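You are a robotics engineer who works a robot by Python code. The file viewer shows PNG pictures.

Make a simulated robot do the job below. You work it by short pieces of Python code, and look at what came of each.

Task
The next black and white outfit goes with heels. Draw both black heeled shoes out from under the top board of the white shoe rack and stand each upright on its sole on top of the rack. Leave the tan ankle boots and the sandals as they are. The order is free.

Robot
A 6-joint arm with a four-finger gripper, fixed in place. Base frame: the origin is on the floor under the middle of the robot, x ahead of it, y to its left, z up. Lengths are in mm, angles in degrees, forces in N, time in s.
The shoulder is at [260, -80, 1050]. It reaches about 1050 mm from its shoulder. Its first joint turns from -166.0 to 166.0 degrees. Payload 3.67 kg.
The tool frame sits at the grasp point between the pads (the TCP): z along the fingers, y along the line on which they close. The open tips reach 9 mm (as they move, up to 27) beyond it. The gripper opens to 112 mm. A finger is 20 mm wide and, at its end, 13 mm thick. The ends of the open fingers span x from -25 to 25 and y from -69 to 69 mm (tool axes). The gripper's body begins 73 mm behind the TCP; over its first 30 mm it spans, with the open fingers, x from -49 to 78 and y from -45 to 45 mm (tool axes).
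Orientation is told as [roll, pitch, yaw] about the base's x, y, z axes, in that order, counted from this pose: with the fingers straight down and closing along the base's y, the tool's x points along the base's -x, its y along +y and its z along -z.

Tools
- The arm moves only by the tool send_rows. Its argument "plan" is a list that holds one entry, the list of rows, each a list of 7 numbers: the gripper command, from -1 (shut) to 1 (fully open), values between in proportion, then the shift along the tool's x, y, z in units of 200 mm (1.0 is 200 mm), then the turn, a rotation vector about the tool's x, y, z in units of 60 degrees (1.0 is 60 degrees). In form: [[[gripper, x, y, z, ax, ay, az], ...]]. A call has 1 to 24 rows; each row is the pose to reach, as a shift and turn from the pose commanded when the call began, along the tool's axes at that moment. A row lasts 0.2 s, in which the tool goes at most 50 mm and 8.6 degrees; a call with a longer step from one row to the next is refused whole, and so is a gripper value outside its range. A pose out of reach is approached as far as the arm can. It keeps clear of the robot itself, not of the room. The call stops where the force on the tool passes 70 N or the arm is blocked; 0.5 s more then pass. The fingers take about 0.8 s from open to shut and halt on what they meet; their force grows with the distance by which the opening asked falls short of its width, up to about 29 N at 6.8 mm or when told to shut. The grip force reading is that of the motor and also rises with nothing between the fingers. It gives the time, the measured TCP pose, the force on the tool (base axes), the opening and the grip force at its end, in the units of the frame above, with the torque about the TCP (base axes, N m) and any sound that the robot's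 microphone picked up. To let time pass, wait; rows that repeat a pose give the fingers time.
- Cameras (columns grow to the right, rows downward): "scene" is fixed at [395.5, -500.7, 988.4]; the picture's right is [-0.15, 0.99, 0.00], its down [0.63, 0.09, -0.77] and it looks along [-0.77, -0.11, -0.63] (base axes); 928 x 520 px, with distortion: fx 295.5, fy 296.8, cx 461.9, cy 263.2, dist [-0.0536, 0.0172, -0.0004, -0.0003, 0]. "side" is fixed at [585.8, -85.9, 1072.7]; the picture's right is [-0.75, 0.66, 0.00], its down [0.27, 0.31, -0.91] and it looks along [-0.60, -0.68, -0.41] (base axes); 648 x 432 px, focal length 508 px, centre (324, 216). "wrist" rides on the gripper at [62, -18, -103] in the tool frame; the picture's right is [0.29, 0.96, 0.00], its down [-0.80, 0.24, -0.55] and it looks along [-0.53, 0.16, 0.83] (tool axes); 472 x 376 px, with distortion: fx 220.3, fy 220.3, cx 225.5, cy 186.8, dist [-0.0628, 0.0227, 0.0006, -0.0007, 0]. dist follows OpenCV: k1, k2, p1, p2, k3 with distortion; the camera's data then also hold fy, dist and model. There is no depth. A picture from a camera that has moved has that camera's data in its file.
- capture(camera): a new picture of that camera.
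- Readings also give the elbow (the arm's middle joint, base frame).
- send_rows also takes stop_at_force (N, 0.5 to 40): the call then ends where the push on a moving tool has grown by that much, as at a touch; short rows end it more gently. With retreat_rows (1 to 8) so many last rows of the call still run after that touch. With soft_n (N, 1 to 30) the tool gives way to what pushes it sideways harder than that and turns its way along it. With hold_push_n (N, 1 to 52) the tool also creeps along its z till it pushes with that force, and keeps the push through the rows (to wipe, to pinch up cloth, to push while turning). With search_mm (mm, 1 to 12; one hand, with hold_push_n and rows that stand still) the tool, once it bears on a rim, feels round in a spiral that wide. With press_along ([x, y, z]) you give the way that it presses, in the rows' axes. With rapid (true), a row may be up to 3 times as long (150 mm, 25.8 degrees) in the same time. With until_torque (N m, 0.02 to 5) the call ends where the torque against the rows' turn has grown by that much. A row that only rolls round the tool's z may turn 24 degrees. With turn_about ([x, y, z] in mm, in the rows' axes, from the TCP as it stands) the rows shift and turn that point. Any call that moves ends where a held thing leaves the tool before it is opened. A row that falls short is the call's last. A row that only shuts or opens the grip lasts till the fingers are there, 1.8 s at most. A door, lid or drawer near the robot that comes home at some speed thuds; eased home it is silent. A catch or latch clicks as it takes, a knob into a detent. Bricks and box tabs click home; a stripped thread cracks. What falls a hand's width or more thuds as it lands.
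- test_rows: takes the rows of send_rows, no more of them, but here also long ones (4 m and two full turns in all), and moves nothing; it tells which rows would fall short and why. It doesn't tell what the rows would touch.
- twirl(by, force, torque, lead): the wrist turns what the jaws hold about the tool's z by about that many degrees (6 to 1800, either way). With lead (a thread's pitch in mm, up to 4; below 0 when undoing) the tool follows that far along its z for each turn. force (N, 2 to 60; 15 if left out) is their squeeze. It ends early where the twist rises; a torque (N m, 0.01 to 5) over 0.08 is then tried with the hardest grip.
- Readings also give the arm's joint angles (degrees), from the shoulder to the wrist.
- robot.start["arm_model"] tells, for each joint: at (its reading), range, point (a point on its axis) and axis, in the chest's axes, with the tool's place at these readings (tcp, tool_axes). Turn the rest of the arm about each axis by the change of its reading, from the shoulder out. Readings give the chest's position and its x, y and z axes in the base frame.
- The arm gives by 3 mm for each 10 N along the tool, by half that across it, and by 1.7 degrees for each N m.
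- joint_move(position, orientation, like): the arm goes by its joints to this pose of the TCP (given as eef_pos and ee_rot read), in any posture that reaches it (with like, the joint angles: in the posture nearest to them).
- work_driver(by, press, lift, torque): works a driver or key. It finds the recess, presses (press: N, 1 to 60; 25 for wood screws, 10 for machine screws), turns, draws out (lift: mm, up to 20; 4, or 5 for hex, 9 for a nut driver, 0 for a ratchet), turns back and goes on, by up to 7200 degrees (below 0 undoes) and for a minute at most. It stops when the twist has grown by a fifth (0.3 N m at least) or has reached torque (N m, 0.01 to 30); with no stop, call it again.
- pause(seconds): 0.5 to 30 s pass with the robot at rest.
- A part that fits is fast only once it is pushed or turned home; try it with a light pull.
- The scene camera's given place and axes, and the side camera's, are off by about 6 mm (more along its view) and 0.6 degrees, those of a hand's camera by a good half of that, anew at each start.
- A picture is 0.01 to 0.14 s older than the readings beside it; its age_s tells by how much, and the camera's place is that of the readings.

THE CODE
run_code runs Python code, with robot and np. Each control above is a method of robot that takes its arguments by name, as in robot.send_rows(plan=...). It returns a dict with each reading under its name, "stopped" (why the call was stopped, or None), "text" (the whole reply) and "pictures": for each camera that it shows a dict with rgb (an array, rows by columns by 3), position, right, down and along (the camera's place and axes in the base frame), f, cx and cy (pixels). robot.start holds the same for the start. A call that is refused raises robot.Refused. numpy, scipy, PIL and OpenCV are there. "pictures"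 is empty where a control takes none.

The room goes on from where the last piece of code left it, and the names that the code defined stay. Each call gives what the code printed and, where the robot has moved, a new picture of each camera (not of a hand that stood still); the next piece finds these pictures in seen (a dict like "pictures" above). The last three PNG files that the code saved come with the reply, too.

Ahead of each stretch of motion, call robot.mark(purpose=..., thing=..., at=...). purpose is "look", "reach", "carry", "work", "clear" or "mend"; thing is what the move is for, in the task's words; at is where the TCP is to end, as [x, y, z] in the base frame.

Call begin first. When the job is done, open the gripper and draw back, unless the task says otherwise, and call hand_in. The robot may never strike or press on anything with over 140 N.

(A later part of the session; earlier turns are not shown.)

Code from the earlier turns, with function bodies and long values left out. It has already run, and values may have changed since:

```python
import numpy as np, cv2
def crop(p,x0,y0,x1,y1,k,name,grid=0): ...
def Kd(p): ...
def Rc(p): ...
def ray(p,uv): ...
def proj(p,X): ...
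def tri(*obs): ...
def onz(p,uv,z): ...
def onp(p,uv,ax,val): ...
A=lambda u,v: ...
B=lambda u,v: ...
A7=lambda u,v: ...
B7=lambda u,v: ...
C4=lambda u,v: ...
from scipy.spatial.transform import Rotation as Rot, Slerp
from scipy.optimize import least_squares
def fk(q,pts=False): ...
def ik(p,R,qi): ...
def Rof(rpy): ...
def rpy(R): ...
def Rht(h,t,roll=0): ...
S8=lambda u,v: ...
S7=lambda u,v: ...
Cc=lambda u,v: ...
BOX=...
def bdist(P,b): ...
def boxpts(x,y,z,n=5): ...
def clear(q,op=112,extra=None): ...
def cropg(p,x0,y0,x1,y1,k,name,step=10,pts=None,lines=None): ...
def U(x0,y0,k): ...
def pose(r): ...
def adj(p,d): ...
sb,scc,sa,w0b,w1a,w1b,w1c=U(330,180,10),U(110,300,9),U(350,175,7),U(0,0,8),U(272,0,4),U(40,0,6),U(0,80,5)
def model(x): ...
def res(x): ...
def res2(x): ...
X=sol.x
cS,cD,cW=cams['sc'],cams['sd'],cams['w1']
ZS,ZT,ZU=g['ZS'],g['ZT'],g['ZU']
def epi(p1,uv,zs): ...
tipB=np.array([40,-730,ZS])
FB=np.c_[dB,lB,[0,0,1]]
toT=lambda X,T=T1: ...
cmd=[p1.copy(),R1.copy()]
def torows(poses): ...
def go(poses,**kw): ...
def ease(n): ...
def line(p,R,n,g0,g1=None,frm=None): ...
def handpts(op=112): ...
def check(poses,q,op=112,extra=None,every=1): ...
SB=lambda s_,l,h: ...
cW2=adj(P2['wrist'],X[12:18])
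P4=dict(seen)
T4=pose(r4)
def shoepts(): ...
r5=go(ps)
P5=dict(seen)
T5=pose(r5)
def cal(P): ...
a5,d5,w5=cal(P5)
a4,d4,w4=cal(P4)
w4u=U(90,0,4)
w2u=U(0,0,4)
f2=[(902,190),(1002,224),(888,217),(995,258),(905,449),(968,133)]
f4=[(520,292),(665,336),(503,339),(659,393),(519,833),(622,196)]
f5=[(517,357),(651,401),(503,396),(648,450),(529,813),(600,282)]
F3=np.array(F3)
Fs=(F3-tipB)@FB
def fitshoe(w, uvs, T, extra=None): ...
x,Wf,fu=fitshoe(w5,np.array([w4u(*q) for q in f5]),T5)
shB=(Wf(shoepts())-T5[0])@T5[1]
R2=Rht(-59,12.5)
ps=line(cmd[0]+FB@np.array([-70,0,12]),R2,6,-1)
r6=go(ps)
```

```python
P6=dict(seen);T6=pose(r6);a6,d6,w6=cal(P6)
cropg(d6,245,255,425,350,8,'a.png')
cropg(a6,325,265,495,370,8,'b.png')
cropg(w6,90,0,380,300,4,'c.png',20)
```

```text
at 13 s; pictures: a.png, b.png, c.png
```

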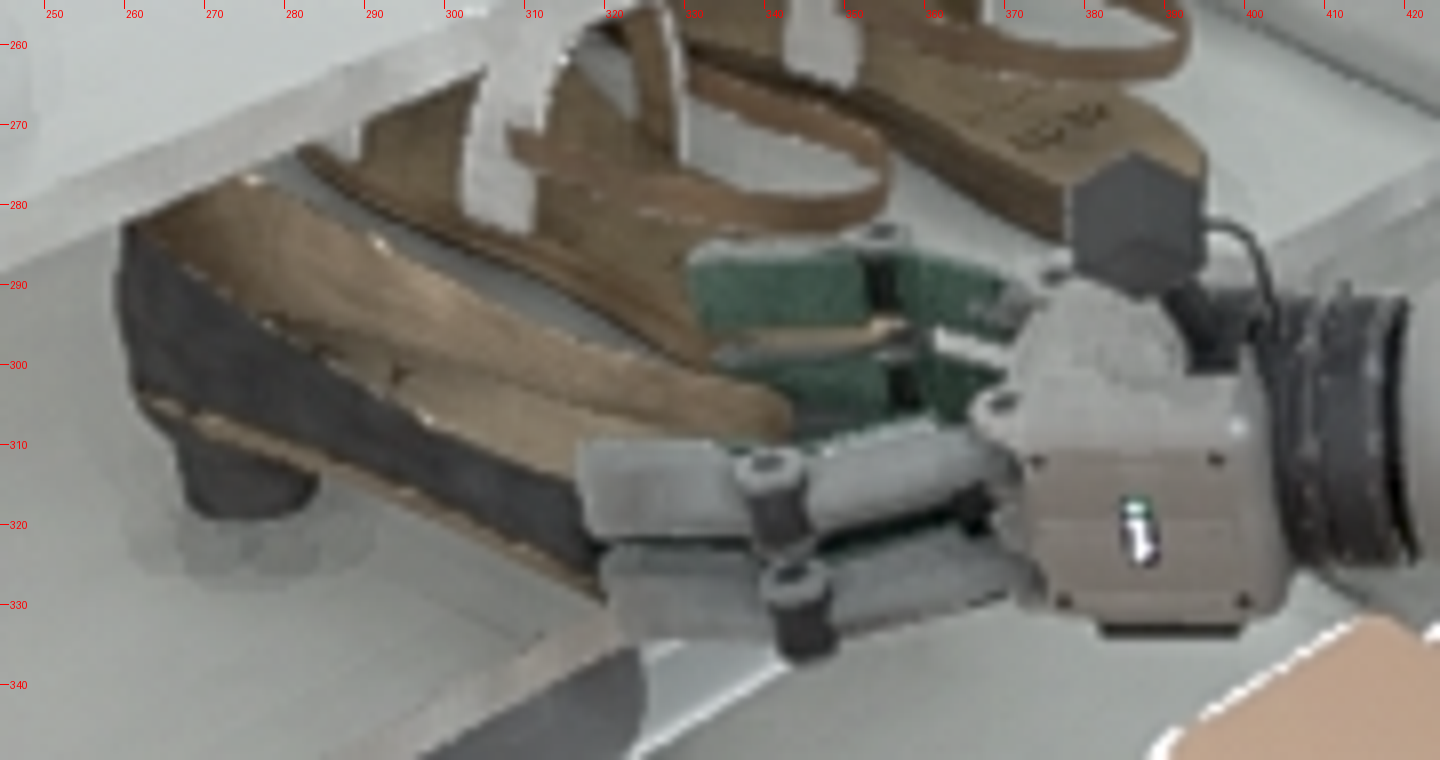

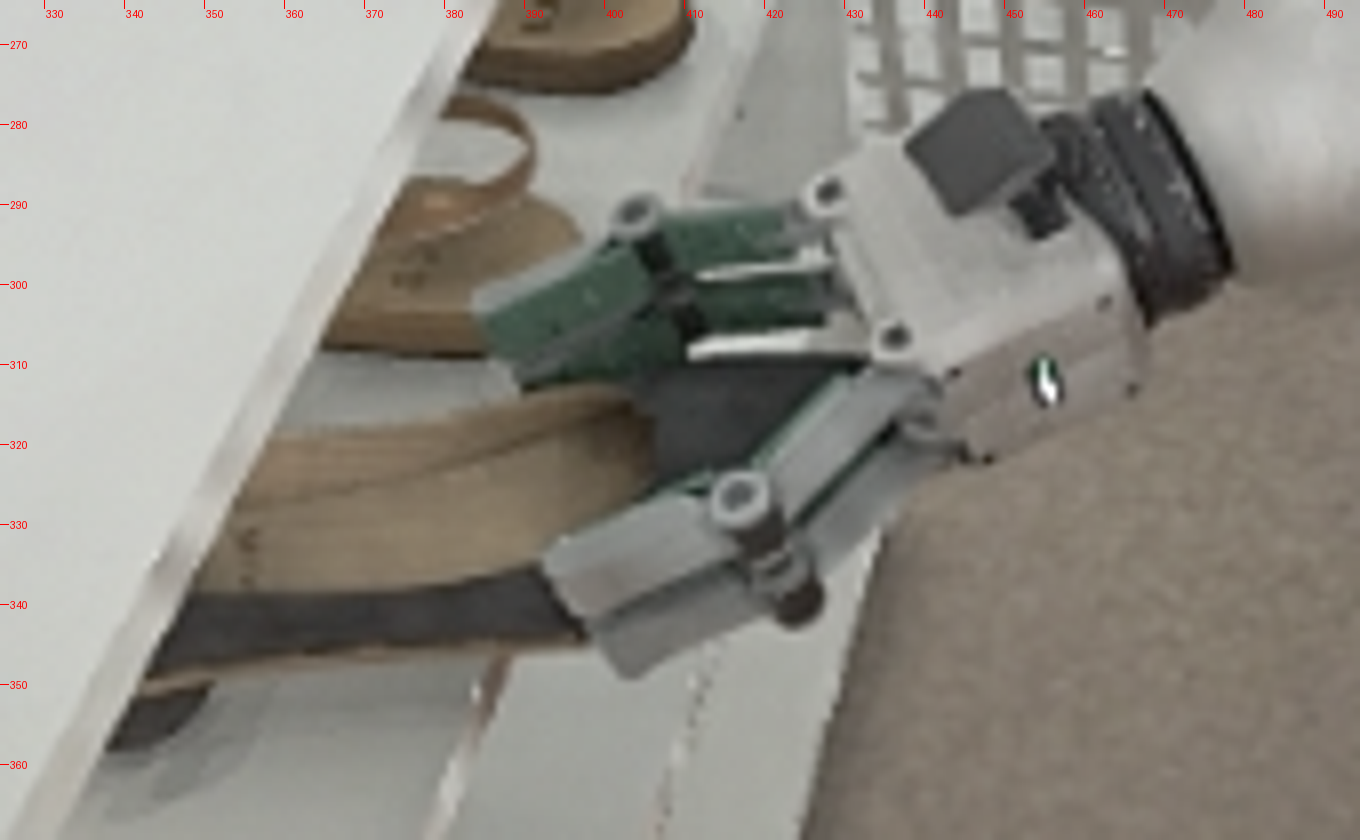

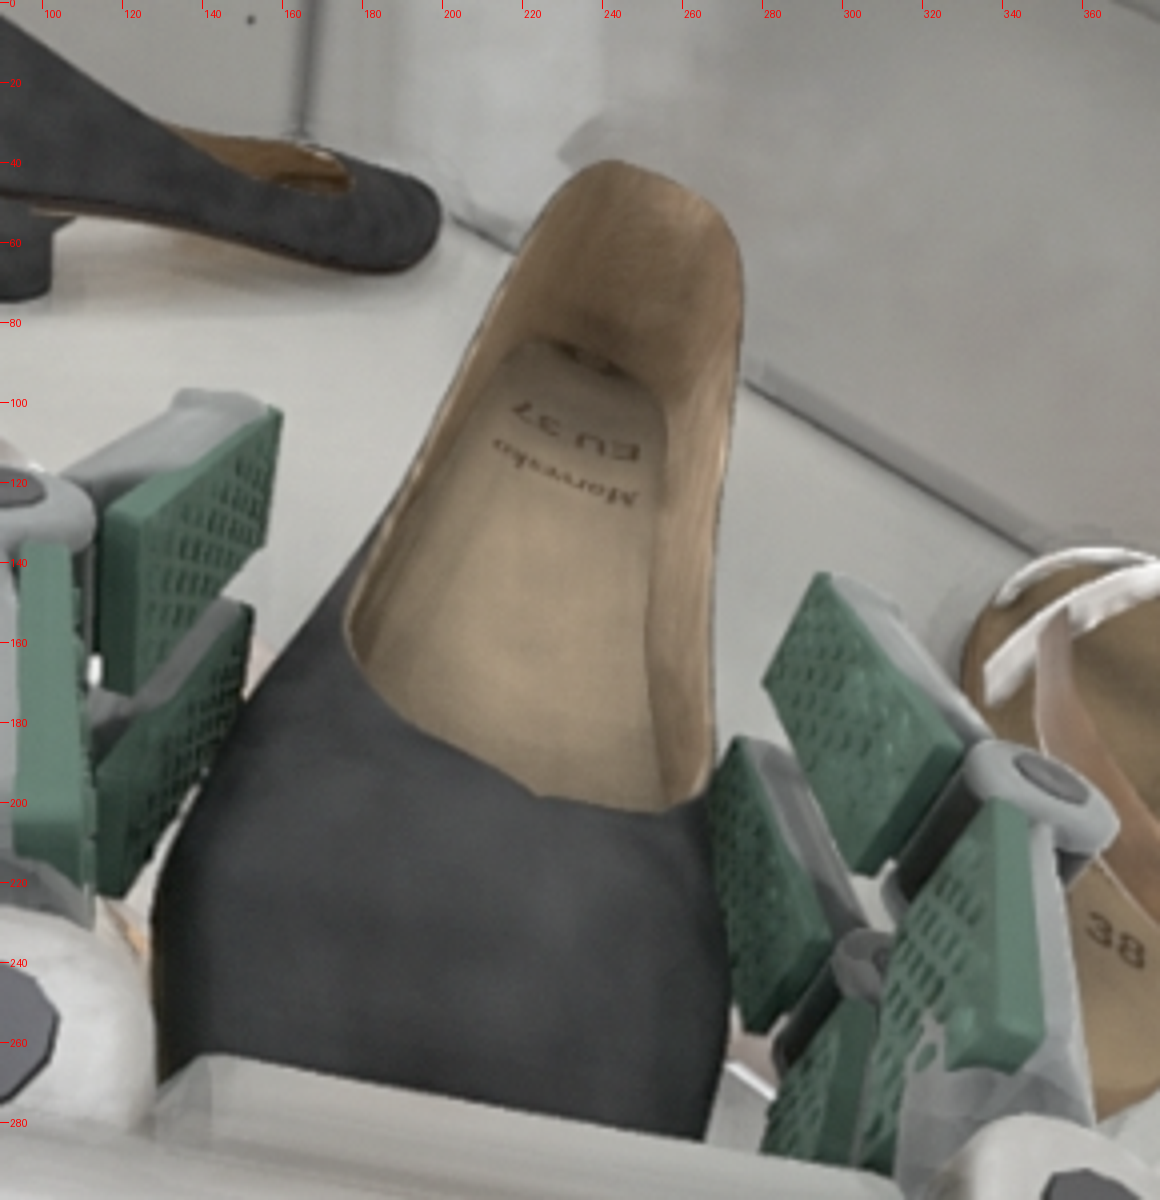

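```python
f6=[(512,416),(636,459),(499,445),(635,499),(540,796),(585,358)]
x,Wf,fu=fitshoe(w6,np.array([w4u(*q) for q in f6]),T6);print(x,fu)
print(Wf([(220,0,0),(235,0,0),(75,0,0),(0,0,14)])-[0,0,ZS])
print(proj(d6,Wf([(220,0,0)])),U(245,255,8)(248,497))
print(((Wf([(0,0,8),(0,0,14),(5,0,19),(15,0,23)])-T6[0])@T6[1]))
c=robot.capture(camera='wrist');im=c['pictures']['wrist']['rgb']
def shift(a,b,box):
    x0,y0,x1,y1=box;f=lambda i:cv2.cvtColor(i[y0:y1,x0:x1],cv2.COLOR_RGB2GRAY).astype(np.float32)
    return cv2.phaseCorrelate(f(a),f(b),cv2.createHanningWindow((x1-x0,y1-y0),cv2.CV_32F))
print(shift(P6['wrist']['rgb'],im,(200,25,290,135)))
```

```text
[-0.5 -0.4 -2.1  1.  14.2 -1.5] [-0.4 -0.4  0.2 -0.1 -0.8  0.  -0.1 -0.5  0.3  0.1  0.9  0.8 -0.2 -0.1 -0.7  0.3 -0.5]
[[  79.2 -801.9   15.9]
 [  86.5 -814.8   14.1]
 [   8.5 -676.3   32.7]
 [ -27.4 -612.9   55.3]]
[[276.6 316.4]] (275.5625, 316.6875)
[[-36.4  -0.8 -77.8]
 [-30.4  -0.7 -78.4]
 [-24.9  -0.4 -73.9]
 [-19.9  -0.1 -64.4]]
((-0.03337022875264495, 0.014683599253004331), 0.9586974638479727)
at 13 s; pictures: none, as the robot has not moved
```

```python
rp=robot.pause(seconds=1.5);print(rp['text'])
im=robot.capture(camera='wrist')['pictures']['wrist']['rgb']
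print(shift(P6['wrist']['rgb'],im,(200,25,290,135)))
```

```text
clock: 14.1
eef_pos: [14.5, -684.4, 494.9]
ee_rot: [0.3, 77.4, 121.2]
force: [0.5, -0.1, -2.0]
mean force: [0.03, 0.1, -2.35]
torque: [0.13, 0.08, -0.02]
opening: 78.4
grip_force: 28.8
joint angles: [132.9, 106.0, 0.0, 46.7, 98.7, 71.5, 27.6]
elbow: [-11.1, -369.6, 896.0]
chest position: [259.9, -2.1, 1048.8]
chest axes: [[1.0, 0.0, -0.0005], [0.0, 1.0, 0.002], [0.0005, -0.002, 1.0]]
((-0.008149699433424473, -0.10595750011841432), 0.955525718971535)
at 14 s; pictures: scene, wrist, side
```

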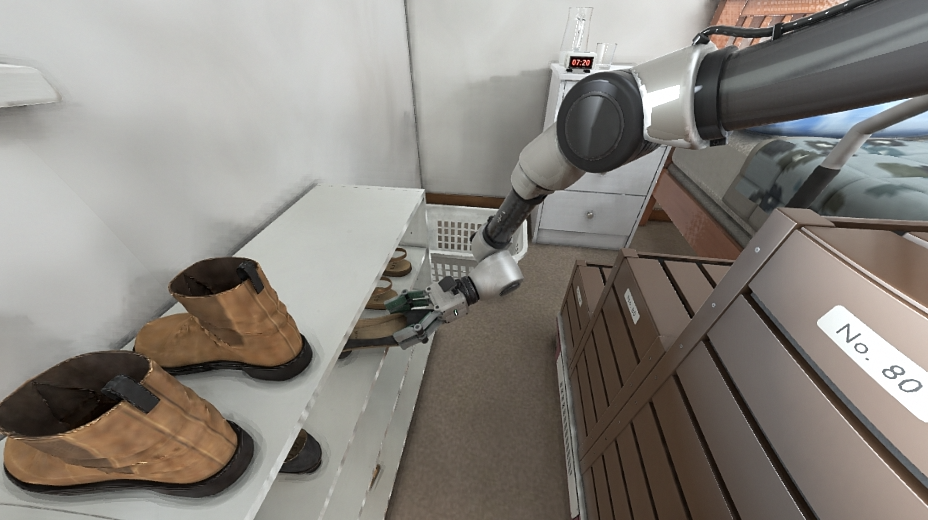

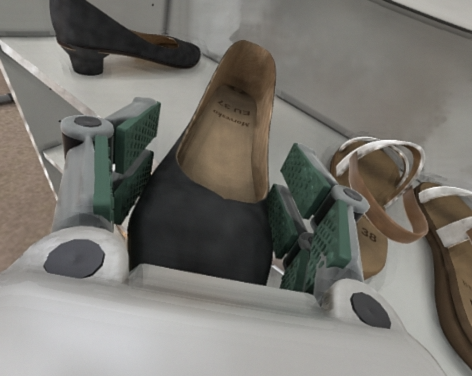

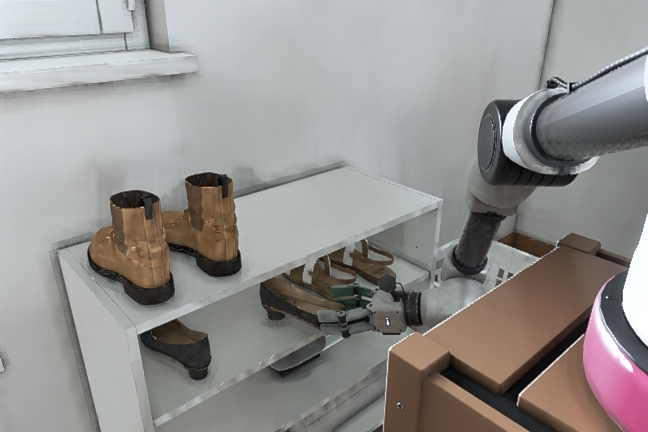

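```python
from scipy.interpolate import CubicSpline, PchipInterpolator
shB=(Wf(shoepts()*[1.03,1,1])-T6[0])@T6[1]
def spline(wps,n,gq):
    W=np.array(wps,float);d=np.r_[0,np.cumsum(np.linalg.norm(np.diff(W*([1,1,1,3,3]),axis=0),axis=1))]
    f=PchipInterpolator(d,W);dd=np.linspace(0,d[-1],600);Y=f(dd)
    L=np.r_[0,np.cumsum(np.linalg.norm(np.diff(Y*[1,1,1,3,3],axis=0),axis=1))]
    v=np.minimum(1,np.minimum(np.arange(1,n+1),np.arange(n,0,-1))/3.5);u=np.cumsum(v)/v.sum()
    G=np.broadcast_to(gq,(n,))
    return [(G[i],y[:3],Rht(y[3],y[4])) for i,y in enumerate(f(np.interp(u*L[-1],L,dd)))]
wp=[(*cmd[0],-59,12.5),(-25,-618,505,-56,12),(-68,-556,535,-49,12),(-88,-540,610,-48,12),(-98,-555,695,-52,12),(-104,-650,722,-65,12),(-102,-780,716,-78,16),(-100,-841,702,-80,20)]
ps=spline(wp,24,-1)
q=check(ps,np.array(r6['joint angles']),79,shB)
print(np.linalg.norm(np.diff([p for _,p,_ in ps],axis=0),axis=1))
print(robot.test_rows(plan=[torows(ps)])['text'])
```

```text
0 [  11. -678.  495.] [134. 106.   0.  46.  98.  72.  28.] hand shelf 39 | arm crate1 35 | shoe shelf 14 
1 [   2. -664.  497.] [135. 106.   0.  47.  96.  73.  27.] hand shelf 44 | arm crate1 38 | shoe shelf 16 
2 [ -10. -642.  500.] [138. 105.   0.  49.  93.  75.  27.] hand shelf 59 | arm crate1 43 | shoe shelf 20 
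3 [ -26. -617.  505.] [140. 104.   0.  49.  90.  77.  27.] hand shelf 80 | arm crate1 51 | shoe shelf 25 
4 [ -41. -593.  512.] [143. 104.   0.  49.  85.  79.  27.] hand crate2 97 | arm crate1 56 | shoe shelf 32 
5 [ -56. -571.  522.] [145. 103.   0.  49.  81.  81.  28.] hand crate2 95 | arm crate1 61 | shoe top 45 
6 [ -71. -553.  540.] [147. 101.   0.  50.  77.  83.  29.] hand crate2 102 | arm crate1 71 | shoe top 34 
7 [ -80. -545.  567.] [148.  97.   0.  54.  76.  84.  28.] hand crate2 106 | arm crate2 83 | shoe top 29 
8 [ -86. -541.  596.] [148.  93.   0.  59.  75.  84.  28.] hand crate2 108 | arm crate2 91 | shoe top 36 
9 [ -90. -541.  626.] [149.  89.   0.  63.  75.  84.  28.] hand crate2 115 | arm crate2 100 | shoe top 39 
10 [ -94. -544.  656.] [149.  85.   0.  67.  76.  84.  28.] hand crate2 122 | arm crate2 109 | shoe top 37 
11 [ -97. -550.  684.] [148.  81.   0.  71.  78.  83.  28.] hand top 126 | arm crate2 120 | shoe top 33 
12 [-100. -568.  705.] [148.  78.   0.  73.  81.  81.  29.] hand top 119 | arm crate2 132 | shoe top 34 
13 [-102. -594.  714.] [146.  77.   0.  74.  86.  79.  30.] hand top 104 | arm crate2 144 | shoe top 43 
14 [-103. -621.  720.] [144.  76.   0.  74.  90.  76.  30.] hand top 91 | arm crate1 148 | shoe top 48 
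15 [-104. -649.  722.] [143.  76.   0.  74.  95.  73.  31.] hand top 80 | arm crate1 148 | shoe top 51 
16 [-104. -678.  722.] [141.  77.   0.  73.  99.  70.  31.] hand top 74 | arm crate1 148 | shoe top 50 
17 [-103. -706.  721.] [138.  77.   0.  72. 103.  67.  32.] hand top 73 | arm crate1 147 | shoe top 47 
18 [-103. -734.  719.] [136.  77.   0.  70. 107.  63.  33.] hand top 71 | arm crate1 147 | shoe top 43 
19 [-102. -763.  717.] [134.  78.   0.  67. 109.  59.  34.] hand top 69 | arm crate1 145 | shoe top 37 
20 [-102. -792.  714.] [132.  79.   0.  63. 110.  55.  37.] hand top 66 | arm crate1 142 | shoe top 31 
21 [-101. -817.  709.] [130.  80.   0.  59. 109.  51.  41.] hand top 60 | arm top 138 | shoe top 22 
22 [-100. -833.  704.] [129.  81.   0.  55. 107.  48.  44.] hand top 55 | arm top 129 | shoe top 14 
23 [-100. -841.  702.] [128.  82.   0.  53. 106.  47.  46.] hand top 53 | arm top 124 | shoe top 10 
[17.1 25.5 29.7 29.1 28.7 28.9 29.9 30.  30.  29.9 29.5 27.1 27.8 28.  28.2 28.2 28.2 28.5 28.9 29.4 25.1 16.7  8.4]
every row is in reach
at 14 s; pictures: scene, wrist, side
```

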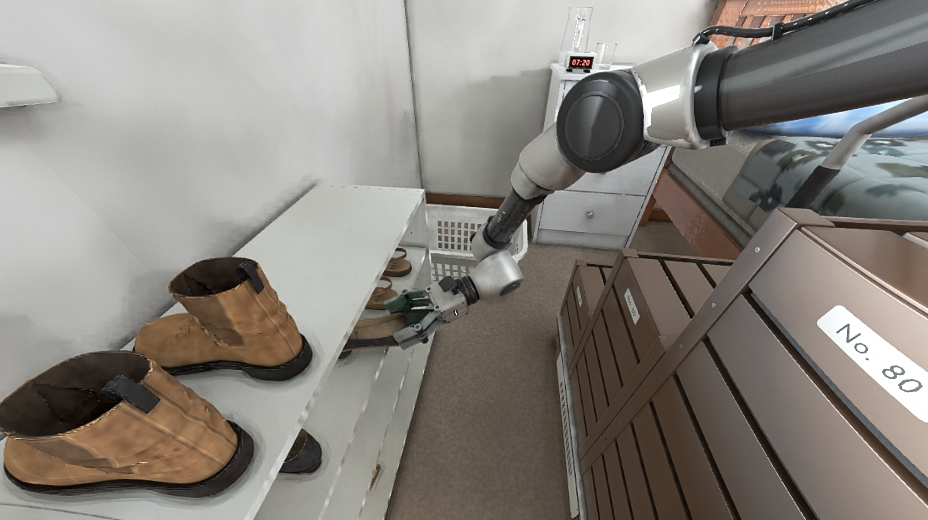

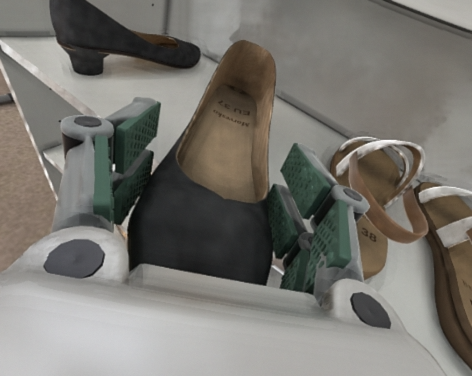

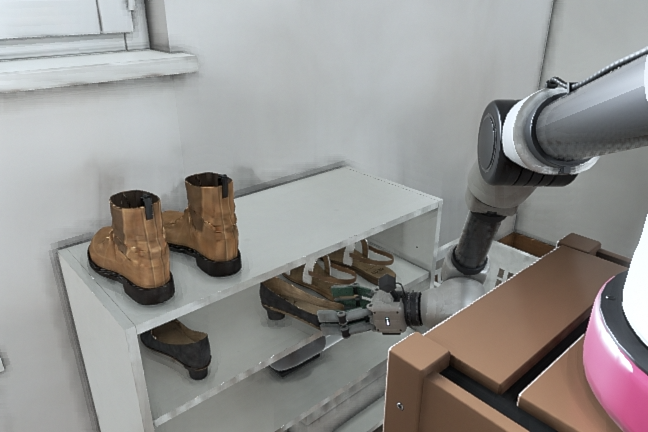

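```python
wp[-1]=(-100,-830,706,-80,20);wp[-2]=(-102,-772,720,-78,16);wp[-3]=(-104,-648,725,-65,12)
ps=spline(wp,24,-1)
robot.mark(purpose='carry',thing='black heeled shoe (toe to the front)',at=[-100,-830,ZT+33.5])
r7=go(ps)
```

```text
clock: 19.5
eef_pos: [-99.7, -830.7, 705.5]
ee_rot: [-0.6, 70.0, 99.7]
force: [0.4, -0.6, -1.9]
torque: [0.15, 0.01, 0.03]
opening: 78.4
grip_force: 28.9
joint angles: [128.8, 80.6, 0.0, 56.1, 107.0, 47.9, 44.4]
elbow: [-8.0, -412.1, 1081.9]
joints allow a turn about the tool's z of: [120.0, -210.0]
chest position: [259.9, -2.4, 1048.8]
chest axes: [[1.0, 0.0, -0.0005], [0.0, 1.0, 0.0023], [0.0005, -0.0023, 1.0]]
at 19 s; pictures: scene, wrist, side
```

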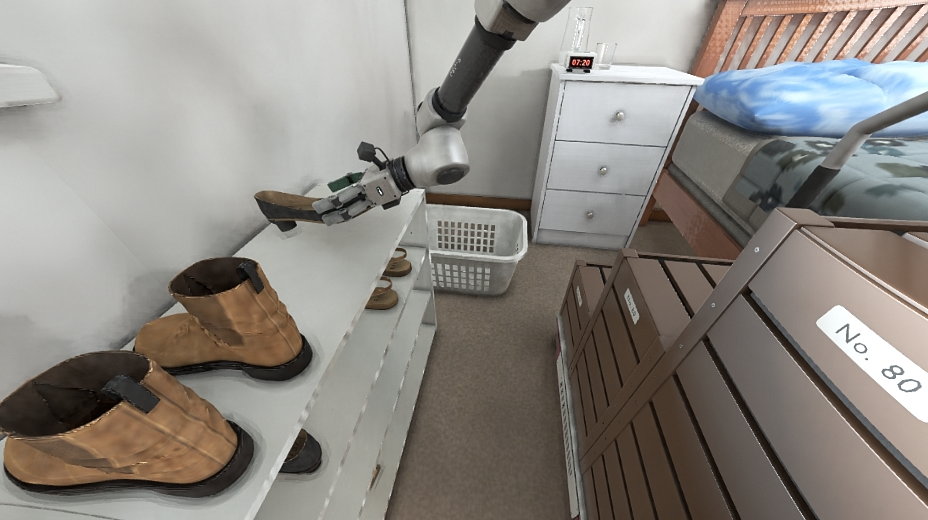

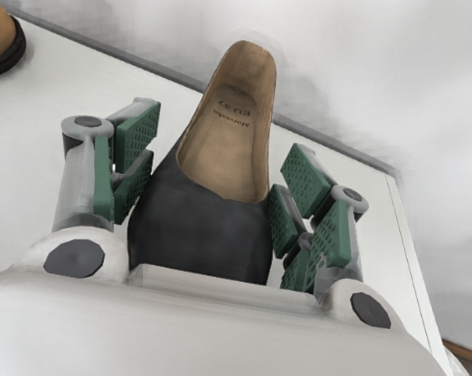

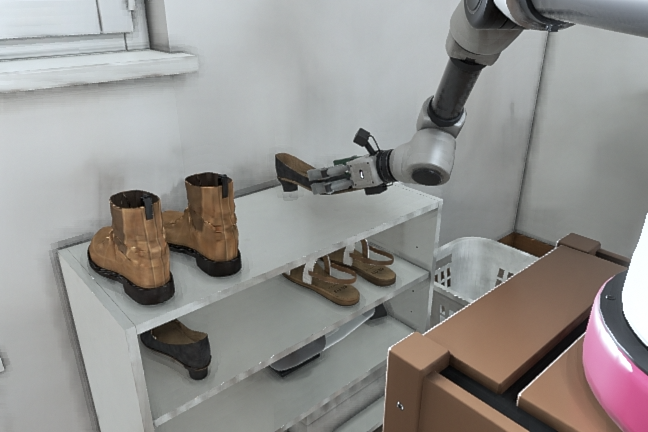

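```python
P7=dict(seen)
ps=line((-100,-831,ZT+35.5),cmd[1],8,-1)
r8=go(ps,stop_at_force=8)
```

```text
clock: 22.3
eef_pos: [-100.8, -832.1, 655.0]
ee_rot: [0.3, 69.9, 100.4]
force: [0.0, -0.9, 0.4]
torque: [-0.04, 0.14, 0.03]
opening: 77.7
grip_force: 28.9
joint angles: [128.7, 87.4, 0.0, 49.3, 107.0, 47.7, 44.2]
elbow: [-6.3, -412.6, 1030.4]
joints allow a turn about the tool's z of: [120.0, -210.0]
chest position: [259.9, -2.3, 1048.8]
chest axes: [[1.0, 0.0, -0.0005], [0.0, 1.0, 0.0022], [0.0005, -0.0022, 1.0]]
at 22 s; pictures: scene, wrist, side
```

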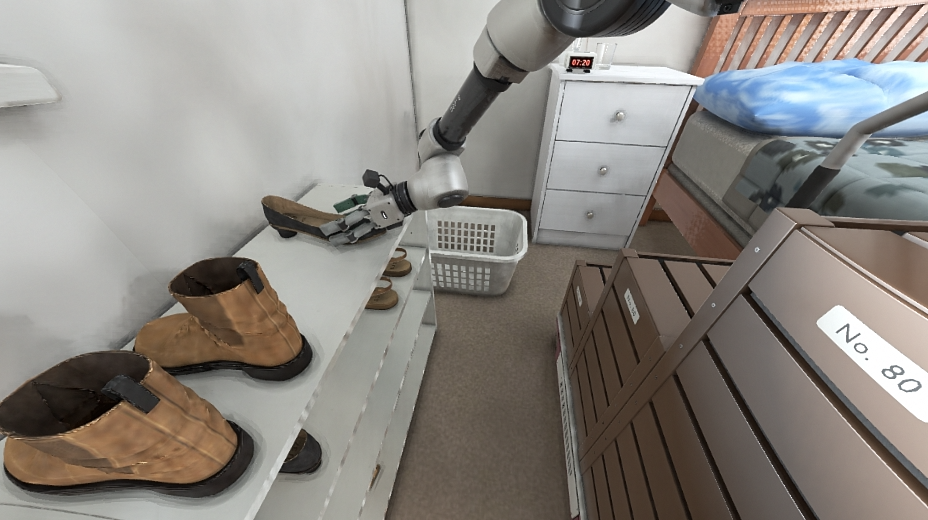

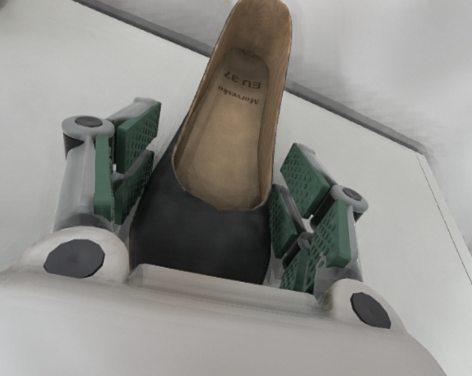

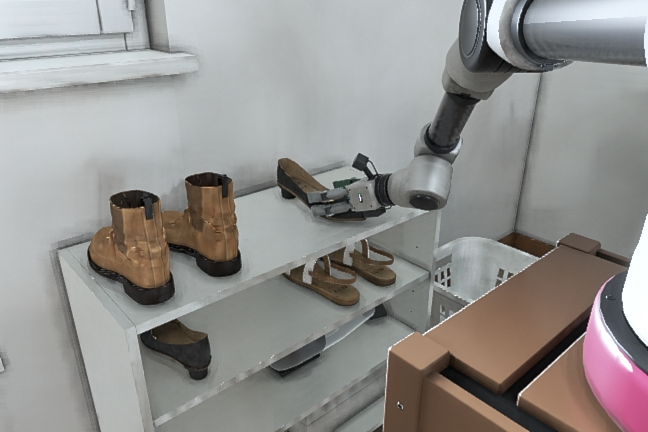

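```python
P8=dict(seen)
for t in(8,12):
  for h in(-90,-86,-82,-80,-78,-76):
    for p in[(279,-798,ZS+47)]:
        q,e=ik(np.array(p,float),Rht(h,t),[100,107,0,59,153,72,6]);print(t,h,q,clear(q,90))
# toe of A
print(tri((cW,w1b(1040,110)),(cW2,w2u(808,60))), tri((cW2,w2u(808,60)),(w4,w4u(408,85))))
print('heel bottom',tri((cW2,w2u(288,180)),(cD,scc(795,690))),onz(cW2,w2u(288,201),ZS),onz(cD,scc(795,720),ZS))
print('throat',tri((cW2,w2u(712,42)),(w4,w4u(260,72)),(w5,w4u(325,78))))
print('ball',onz(w4,w4u(290,226),ZS+1),onz(w4,w4u(380,190),ZS+3),onz(w5,w4u(350,203),ZS+1))
```

```text
8 -90 [ 95.9 109.1   0.   61.9 173.9  73.    1. ] hand shelf 16 | arm crate1 40
8 -86 [ 97.7 109.2   0.   60.5 167.8  72.    2.2] hand shelf 15 | arm crate1 39
8 -82 [ 99.3 109.4   0.   58.9 161.8  70.8   3.7] hand shelf 14 | arm crate1 38
8 -80 [100.1 109.5   0.   57.9 158.8  70.2   4.6] hand shelf 13 | arm crate1 37
8 -78 [100.8 109.6   0.   56.9 155.8  69.6   5.6] hand shelf 12 | arm crate1 36
8 -76 [101.5 109.7   0.   55.7 152.8  69.    6.6] hand shelf 11 | arm crate1 36
12 -90 [ 95.8 106.6   0.   65.1 173.9  69.7   0.9] hand top 18 | arm crate1 50
12 -86 [ 97.6 106.7   0.   63.8 167.8  68.7   2.1] hand top 18 | arm crate1 49
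12 -82 [ 99.2 106.8   0.   62.1 161.7  67.5   3.5] hand top 18 | arm crate1 48
12 -80 [100.  106.9   0.   61.2 158.7  66.9   4.4] hand top 18 | arm crate1 48
12 -78 [100.7 107.    0.   60.2 155.6  66.3   5.4] hand top 18 | arm crate1 47
12 -76 [101.4 107.2   0.   59.1 152.6  65.7   6.4] hand top 18 | arm crate1 46
(array([  281.1, -1001.6,   439.2]), [0.4, 0.4]) (array([ 278.1, -996.6,  442. ]), [0.9, 0.9])
heel bottom (array([ 280.2, -772.8,  424.1]), [1.7, 1.7]) [ 267.  -766.2  427. ] [ 286.3 -759.6  427. ]
throat (array([ 249.9, -907.6,  463.9]), [0.9, 0.5, 0.4])
ball [ 245.3 -915.2  428. ] [ 248.3 -953.9  430. ] [ 243.3 -916.9  428. ]
at 22 s; pictures: none, as the robot has not moved
```

```python
BOX['shoeB']=([-135,-995,ZT],[-50,-742,ZT+30])
RA=Rht(-82,11);dA=np.array([np.cos(np.radians(-82)),np.sin(np.radians(-82)),0])
gA=np.array([279,-798,ZS+47.]);preA=gA-dA*105+[0,0,6]
p0=cmd[0].copy();d80=np.array([np.cos(np.radians(-80)),np.sin(np.radians(-80)),0])
ps1=[(0.9,p0,cmd[1])]
wp=[(*p0,-80,20),(*(p0-d80*60+[0,0,12]),-80,20),(*(p0-d80*130+[0,0,22]),-79,19),(-85,-645,660,-78,17),(40,-625,585,-77,14),(180,-630,510,-77,12),(245,-655,484,-79,11),(*preA,-82,11)]
ps=spline(wp,21,0.9)
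q=check(ps+[(1,gA,RA)],np.array(r8['joint angles']),106)
print(np.linalg.norm(np.diff([p for _,p,_ in ps],axis=0),axis=1))
print(robot.test_rows(plan=[torows(ps1+ps+[(1,gA,RA)])])['text'])
```

```text
0 [-102. -822.  656.] [129.  87.   0.  51. 108.  48.  43.] hand shoeB -6 | arm top 99 
1 [-105. -803.  660.] [131.  85.   0.  56. 109.  50.  40.] hand shoeB -6 | arm top 115 
2 [-110. -774.  666.] [133.  82.   0.  62. 109.  52.  36.] hand shoeB -7 | arm crate1 133 
3 [-117. -741.  672.] [135.  80.   0.  67. 109.  55.  33.] hand shoeB 8 | arm crate1 138 
4 [-122. -707.  676.] [138.  79.   0.  71. 108.  58.  30.] hand top 30 | arm crate1 142 
5 [-114. -675.  672.] [140.  78.   0.  77. 108.  62.  25.] hand top 36 | arm crate1 144 
6 [ -93. -650.  663.] [141.  78.   0.  81. 109.  65.  20.] hand top 52 | arm crate2 128 
7 [ -64. -638.  649.] [141.  80.   0.  85. 112.  67.  15.] hand top 58 | arm crate2 108 
8 [ -35. -632.  631.] [140.  82.   0.  87. 114.  70.  11.] hand top 59 | arm crate2 94 
9 [  -6. -628.  613.] [138.  85.   0.  88. 117.  72.   7.] hand top 58 | arm crate2 85 
10 [  23. -625.  595.] [136.  87.   0.  89. 120.  74.   3.] hand top 58 | arm crate2 79 
11 [  53. -625.  578.] [134.  90.   0.  89. 123.  76.   1.] hand top 59 | arm crate2 78 
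12 [  82. -625.  561.] [131.  93.   0.  89. 126.  78.  -2.] hand top 62 | arm crate2 78 
13 [ 113. -626.  544.] [128.  95.   0.  89. 129.  80.  -4.] hand top 68 | arm crate2 79 
14 [ 143. -628.  528.] [125.  98.   0.  89. 133.  82.  -5.] hand top 77 | arm crate1 74 
15 [ 174. -630.  513.] [121. 100.   0.  88. 137.  84.  -6.] hand top 87 | arm crate1 66 
16 [ 205. -635.  499.] [117. 103.   0.  87. 141.  86.  -6.] hand shelf 80 | arm crate1 58 
17 [ 234. -647.  487.] [112. 105.   0.  85. 147.  87.  -5.] hand shelf 64 | arm crate1 53 
18 [ 254. -667.  482.] [107. 105.   0.  83. 153.  86.  -4.] hand shelf 46 | arm crate1 53 
19 [ 262. -685.  480.] [105. 105.   0.  81. 157.  85.  -2.] hand shelf 33 | arm crate1 54 
20 [ 264. -694.  480.] [104. 105.   0.  80. 159.  84.  -2.] hand shelf 29 | arm crate1 54 
21 [ 279. -798.  474.] [ 99. 107.   0.  61. 162.  68.   4.] hand shelf 18 | arm crate1 46 
[19.7 29.5 34.4 34.3 33.7 34.1 34.1 34.3 34.4 34.4 34.4 34.4 34.4 34.4 34.4 34.3 34.2 28.7 19.2  9.6]
every row is in reach
at 22 s; pictures: scene, wrist, side
```

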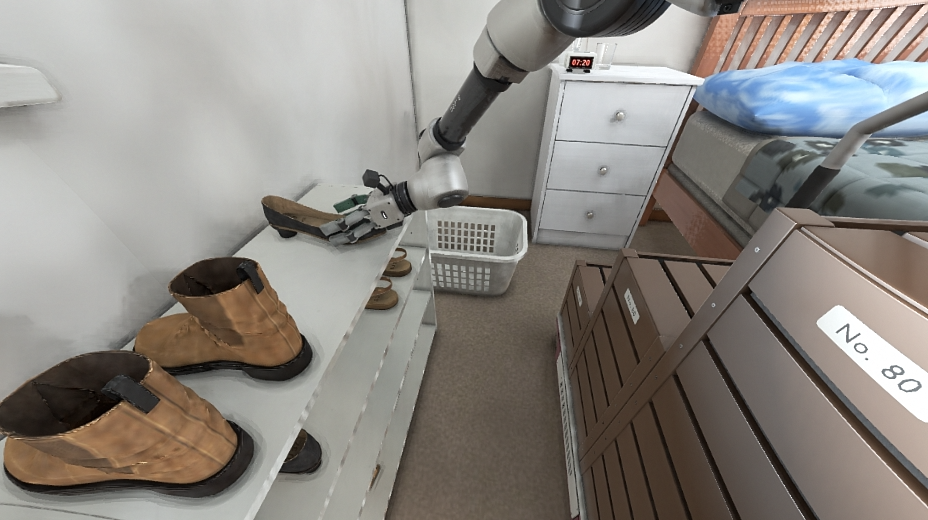

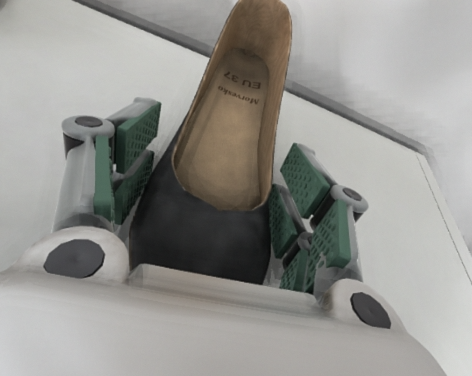

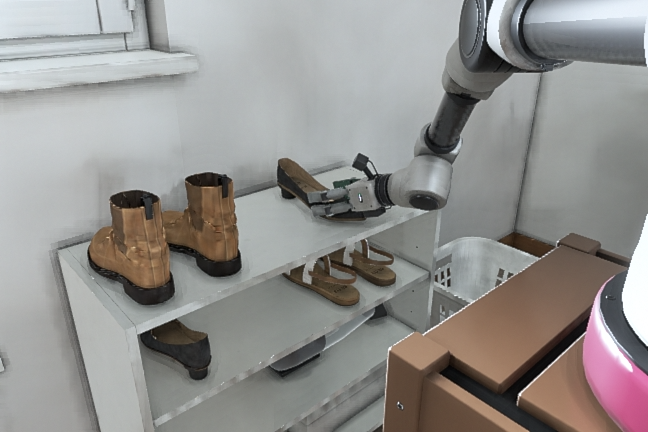

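```python
pe=p0-d80*135+[0,0,24]
robot.mark(purpose='clear',thing='black heeled shoe (toe to the front)',at=pe.tolist())
r9=go([(0.9,p0,cmd[1])]+line(pe,Rht(-80,19),6,0.9))
if r9['stopped'] is None and r9['opening']>100:
    wp=[(*cmd[0],-80,19),(-85,-645,660,-78,17),(40,-625,585,-77,14),(180,-630,510,-77,12),(245,-655,484,-79,11),(*preA,-82,11)]
    ps=spline(wp,15,0.9)
    robot.mark(purpose='reach',thing='black heeled shoe (heel to the front)',at=gA.tolist())
    r10=go(ps)
```

```text
clock: 24.6
eef_pos: [-122.9, -697.6, 679.0]
ee_rot: [0.3, 70.9, 100.0]
force: [0.2, -0.2, -0.2]
torque: [-0.01, 0.01, 0.0]
opening: 106.0
grip_force: 0.1
joint angles: [138.9, 77.9, 0.0, 73.8, 109.0, 58.8, 28.2]
elbow: [-58.1, -358.2, 1099.7]
joints allow a turn about the tool's z of: [140.0, -200.0]
chest position: [259.8, -1.9, 1048.8]
chest axes: [[1.0, 0.0001, -0.0004], [-0.0001, 1.0, 0.0018], [0.0004, -0.0018, 1.0]]
clock: 28.1
eef_pos: [264.8, -694.2, 478.7]
ee_rot: [1.3, 79.0, 99.3]
force: [0.0, -0.9, 0.7]
torque: [0.01, 0.03, 0.04]
opening: 106.0
grip_force: 0.1
joint angles: [103.9, 105.1, 0.0, 80.2, 158.2, 84.0, -2.2]
elbow: [164.8, -467.3, 899.8]
joints allow a turn about the tool's z of: [170.0, -170.0]
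chest position: [260.3, -2.1, 1048.7]
chest axes: [[1.0, 0.0002, -0.0009], [-0.0002, 1.0, 0.002], [0.0009, -0.002, 1.0]]
at 28 s; pictures: scene, wrist, side
```

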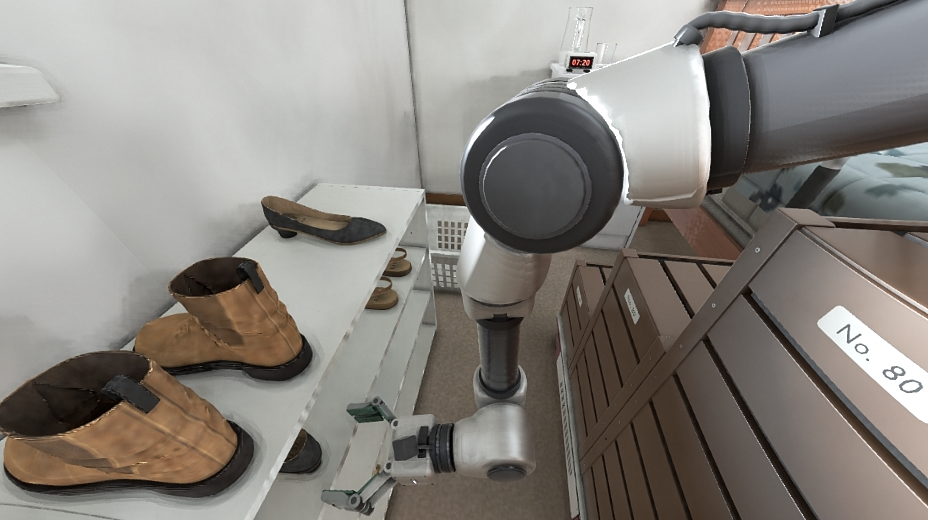

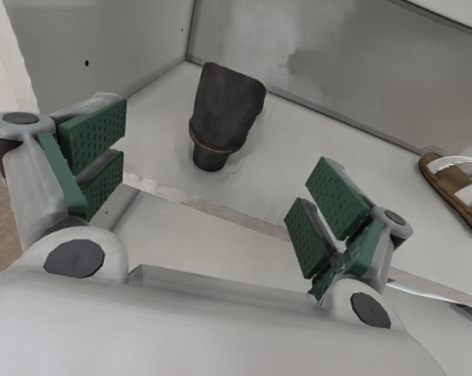

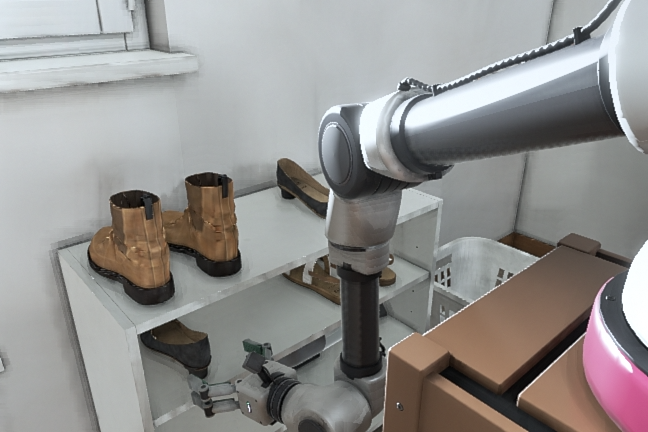

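```python
P10=dict(seen);T10=pose(r10);a10,d10,w10=cal(P10)
cropg(w10,160,45,290,190,8,'a.png',pts=[(277.7,-740.8,462.9),(273.5,-748.4,517.5),(279.5,-770,ZS),(280,-998,441),(240,-915,431),(318,-915,431)],lines=[[(380,-723.7,ZS),(-100,-722,ZS)]])
cropg(a10,245,180,405,260,8,'b.png')
cropg(P7['side'] and cal(P7)[1],265,135,365,215,10,'c.png')
```

```text
at 28 s; pictures: a.png, b.png, c.png
```

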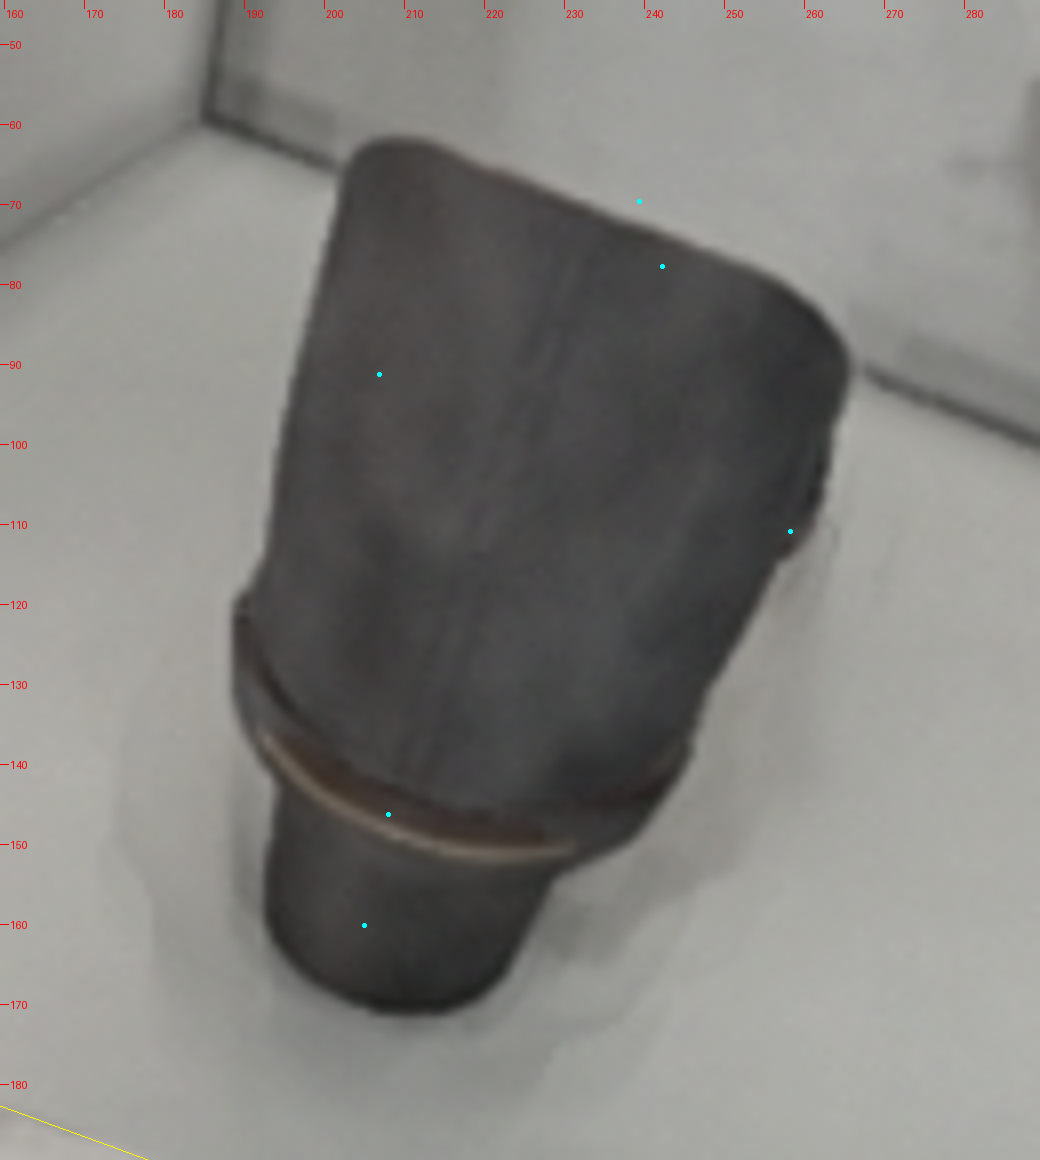

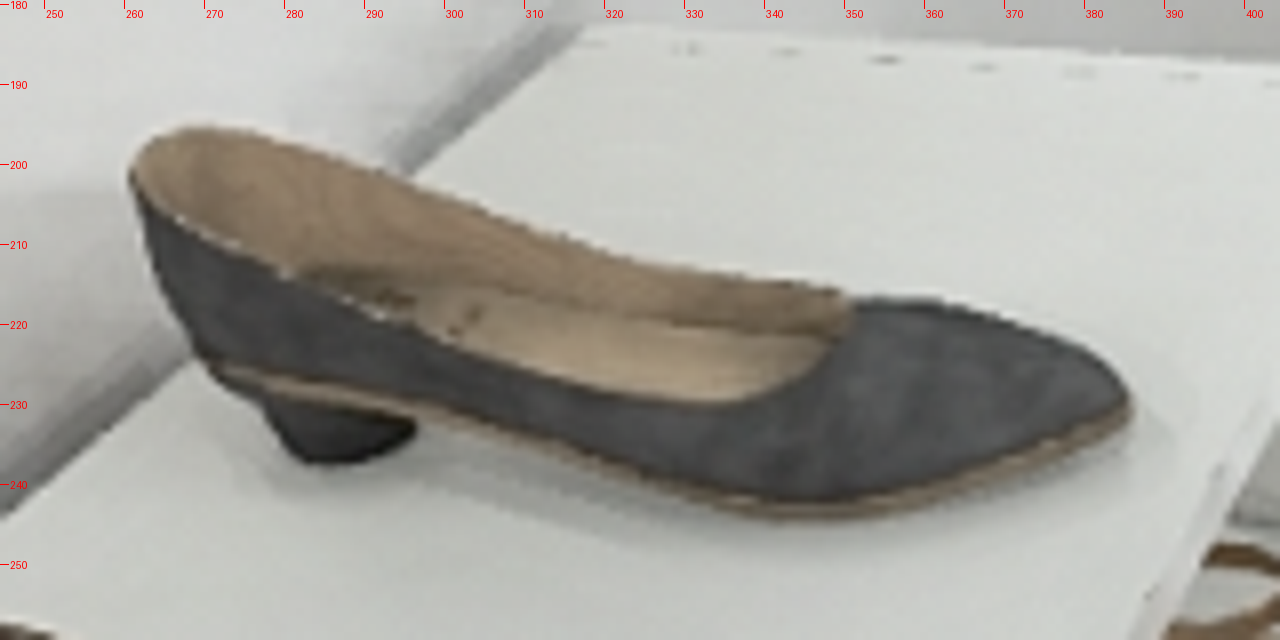

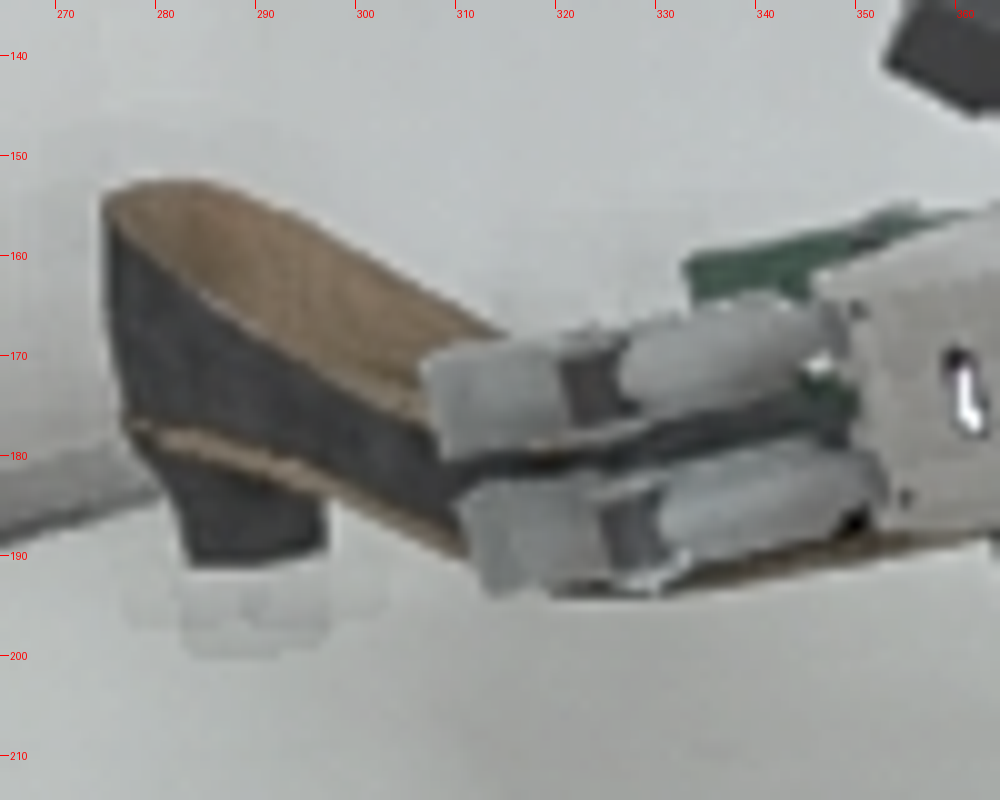

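```python
u8=U(160,45,8)
for nm,a,b,y in[('sole',(233,660),(690,745),-775),('low wall',(268,560),(708,690),-775),('mid',(290,400),(775,560),-775),('top',(345,175),(850,365),-775),('block',(266,900),(515,955),-772)]:
    print(nm,onp(w10,u8(*a),1,y)-[0,0,ZS],onp(w10,u8(*b),1,y)-[0,0,ZS])
print('block back',onz(w10,u8(385,1012),ZS),'sole back',onz(w10,u8(400,838),461))
# profile of shoe B on top
b8=U(245,180,8);T8=pose(r8)
F8=T8[1]@T4[1].T@FB;tip8=T8[0]+T8[1]@T4[1].T@(tipB-T4[0]);tip8[2]=ZT
def onl(p,uv,l):
    o,v=ray(p,uv);o2=F8.T@(o-tip8);v2=F8.T@v;return (o2+v2*(l-o2[1])/v2[1]).round()
print(tip8,'tip',onl(a10,b8(1130,408),0),'back',onl(a10,b8(128,178),0),onl(a10,b8(195,350),10))
print('rim',[onl(a10,b8(*q),26) for q in[(200,235),(290,275),(400,320),(500,362),(600,392),(700,405)]])
print('sole',[onl(a10,b8(*q),27) for q in[(250,375),(330,388),(420,410),(500,432),(600,462)]])
# A's profile from the hand picture at the first shoe
print('A sole line',[onp(cW2,w2u(*q),0,252)-[0,0,ZS] for q in[(200,62),(280,70),(350,78),(450,88),(550,112)]])
print('A rim',[onp(w6,w4u(*q),0,252)-[0,0,ZS] for q in[(0,10),(80,68),(160,120),(230,165),(300,190)]])
```

```text
sole [ 302.1 -775.    24.4] [ 252.1 -775.    34.4]
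low wall [ 300.6 -775.    37.3] [ 252.6 -775.    41.2]
mid [ 301.8 -775.    54.6] [ 251.4 -775.    57. ]
top [ 301.2 -775.    76.5] [ 252.1 -775.    77. ]
block [ 291.7 -772.    -3.1] [ 261.7 -772.     2. ]
block back [ 273.3 -756.5  427. ] sole back [ 276.  -740.6  461. ]
[-116.9 -746.1  618.6] tip [-1.  0.  7.] back [245.   0.  82.] [241.  10.  37.]
rim [array([215.,  26.,  80.]), array([197.,  26.,  68.]), array([173.,  26.,  55.]), array([152.,  26.,  42.]), array([129.,  26.,  32.]), array([104.,  26.,  27.])]
sole [array([218.,  27.,  40.]), array([198.,  27.,  35.]), array([177.,  27.,  28.]), array([158.,  27.,  21.]), array([135.,  27.,  11.])]
A sole line [array([ 252. , -748.2,   39.8]), array([ 252. , -765.1,   37.2]), array([ 252. , -781.8,   34.3]), array([ 252. , -809.6,   29.7]), array([ 252. , -843. ,   20.2])]
A rim [array([ 252. , -768.8,   81.1]), array([ 252. , -790.3,   69.5]), array([ 252. , -816.9,   56.6]), array([ 252. , -845.5,   42.9]), array([ 252. , -879.7,   33.2])]
at 28 s; pictures: none, as the robot has not moved
```

```python
RA=Rht(-82.5,11);gA=np.array([276,-800.5,ZS+43.5])
ps=line(gA,RA,7,0.9,0.65)
check(ps,np.array(r10['joint angles']),95)
t=robot.test_rows(plan=[torows(ps)])['text'];print(t)
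robot.mark(purpose='reach',thing='black heeled shoe (heel to the front)',at=gA.tolist())
if 'every row' in t: r11=go(ps)
```

```text
0 [ 265. -703.  479.] [103. 105.   0.  79. 159.  83.  -1.] hand shelf 24 | arm crate1 54 
1 [ 267. -718.  478.] [103. 105.   0.  76. 160.  81.  -1.] hand shelf 23 | arm crate1 54 
2 [ 269. -737.  476.] [102. 106.   0.  73. 160.  78.   0.] hand shelf 21 | arm crate1 52 
3 [ 271. -757.  474.] [101. 106.   0.  69. 161.  75.   1.] hand shelf 20 | arm crate1 50 
4 [ 273. -776.  473.] [100. 107.   0.  66. 162.  72.   2.] hand shelf 18 | arm crate1 48 
5 [ 275. -791.  471.] [100. 108.   0.  62. 162.  69.   3.] hand shelf 17 | arm crate1 45 
6 [ 276. -800.  471.] [ 99. 108.   0.  60. 162.  68.   4.] hand shelf 14 | arm crate1 43 
every row is in reach
clock: 30.1
eef_pos: [276.6, -799.4, 471.3]
ee_rot: [-0.3, 79.2, 97.3]
force: [1.2, 0.2, 0.2]
torque: [0.01, 0.0, 0.01]
opening: 92.9
grip_force: 0.0
joint angles: [99.4, 107.7, 0.0, 61.0, 161.8, 68.4, 3.7]
elbow: [196.5, -464.2, 882.7]
joints allow a turn about the tool's z of: [160.0, -170.0]
chest position: [260.4, -2.3, 1048.7]
chest axes: [[1.0, 0.0, -0.0009], [0.0, 1.0, 0.0022], [0.0009, -0.0022, 1.0]]
at 30 s; pictures: scene, wrist, side
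```

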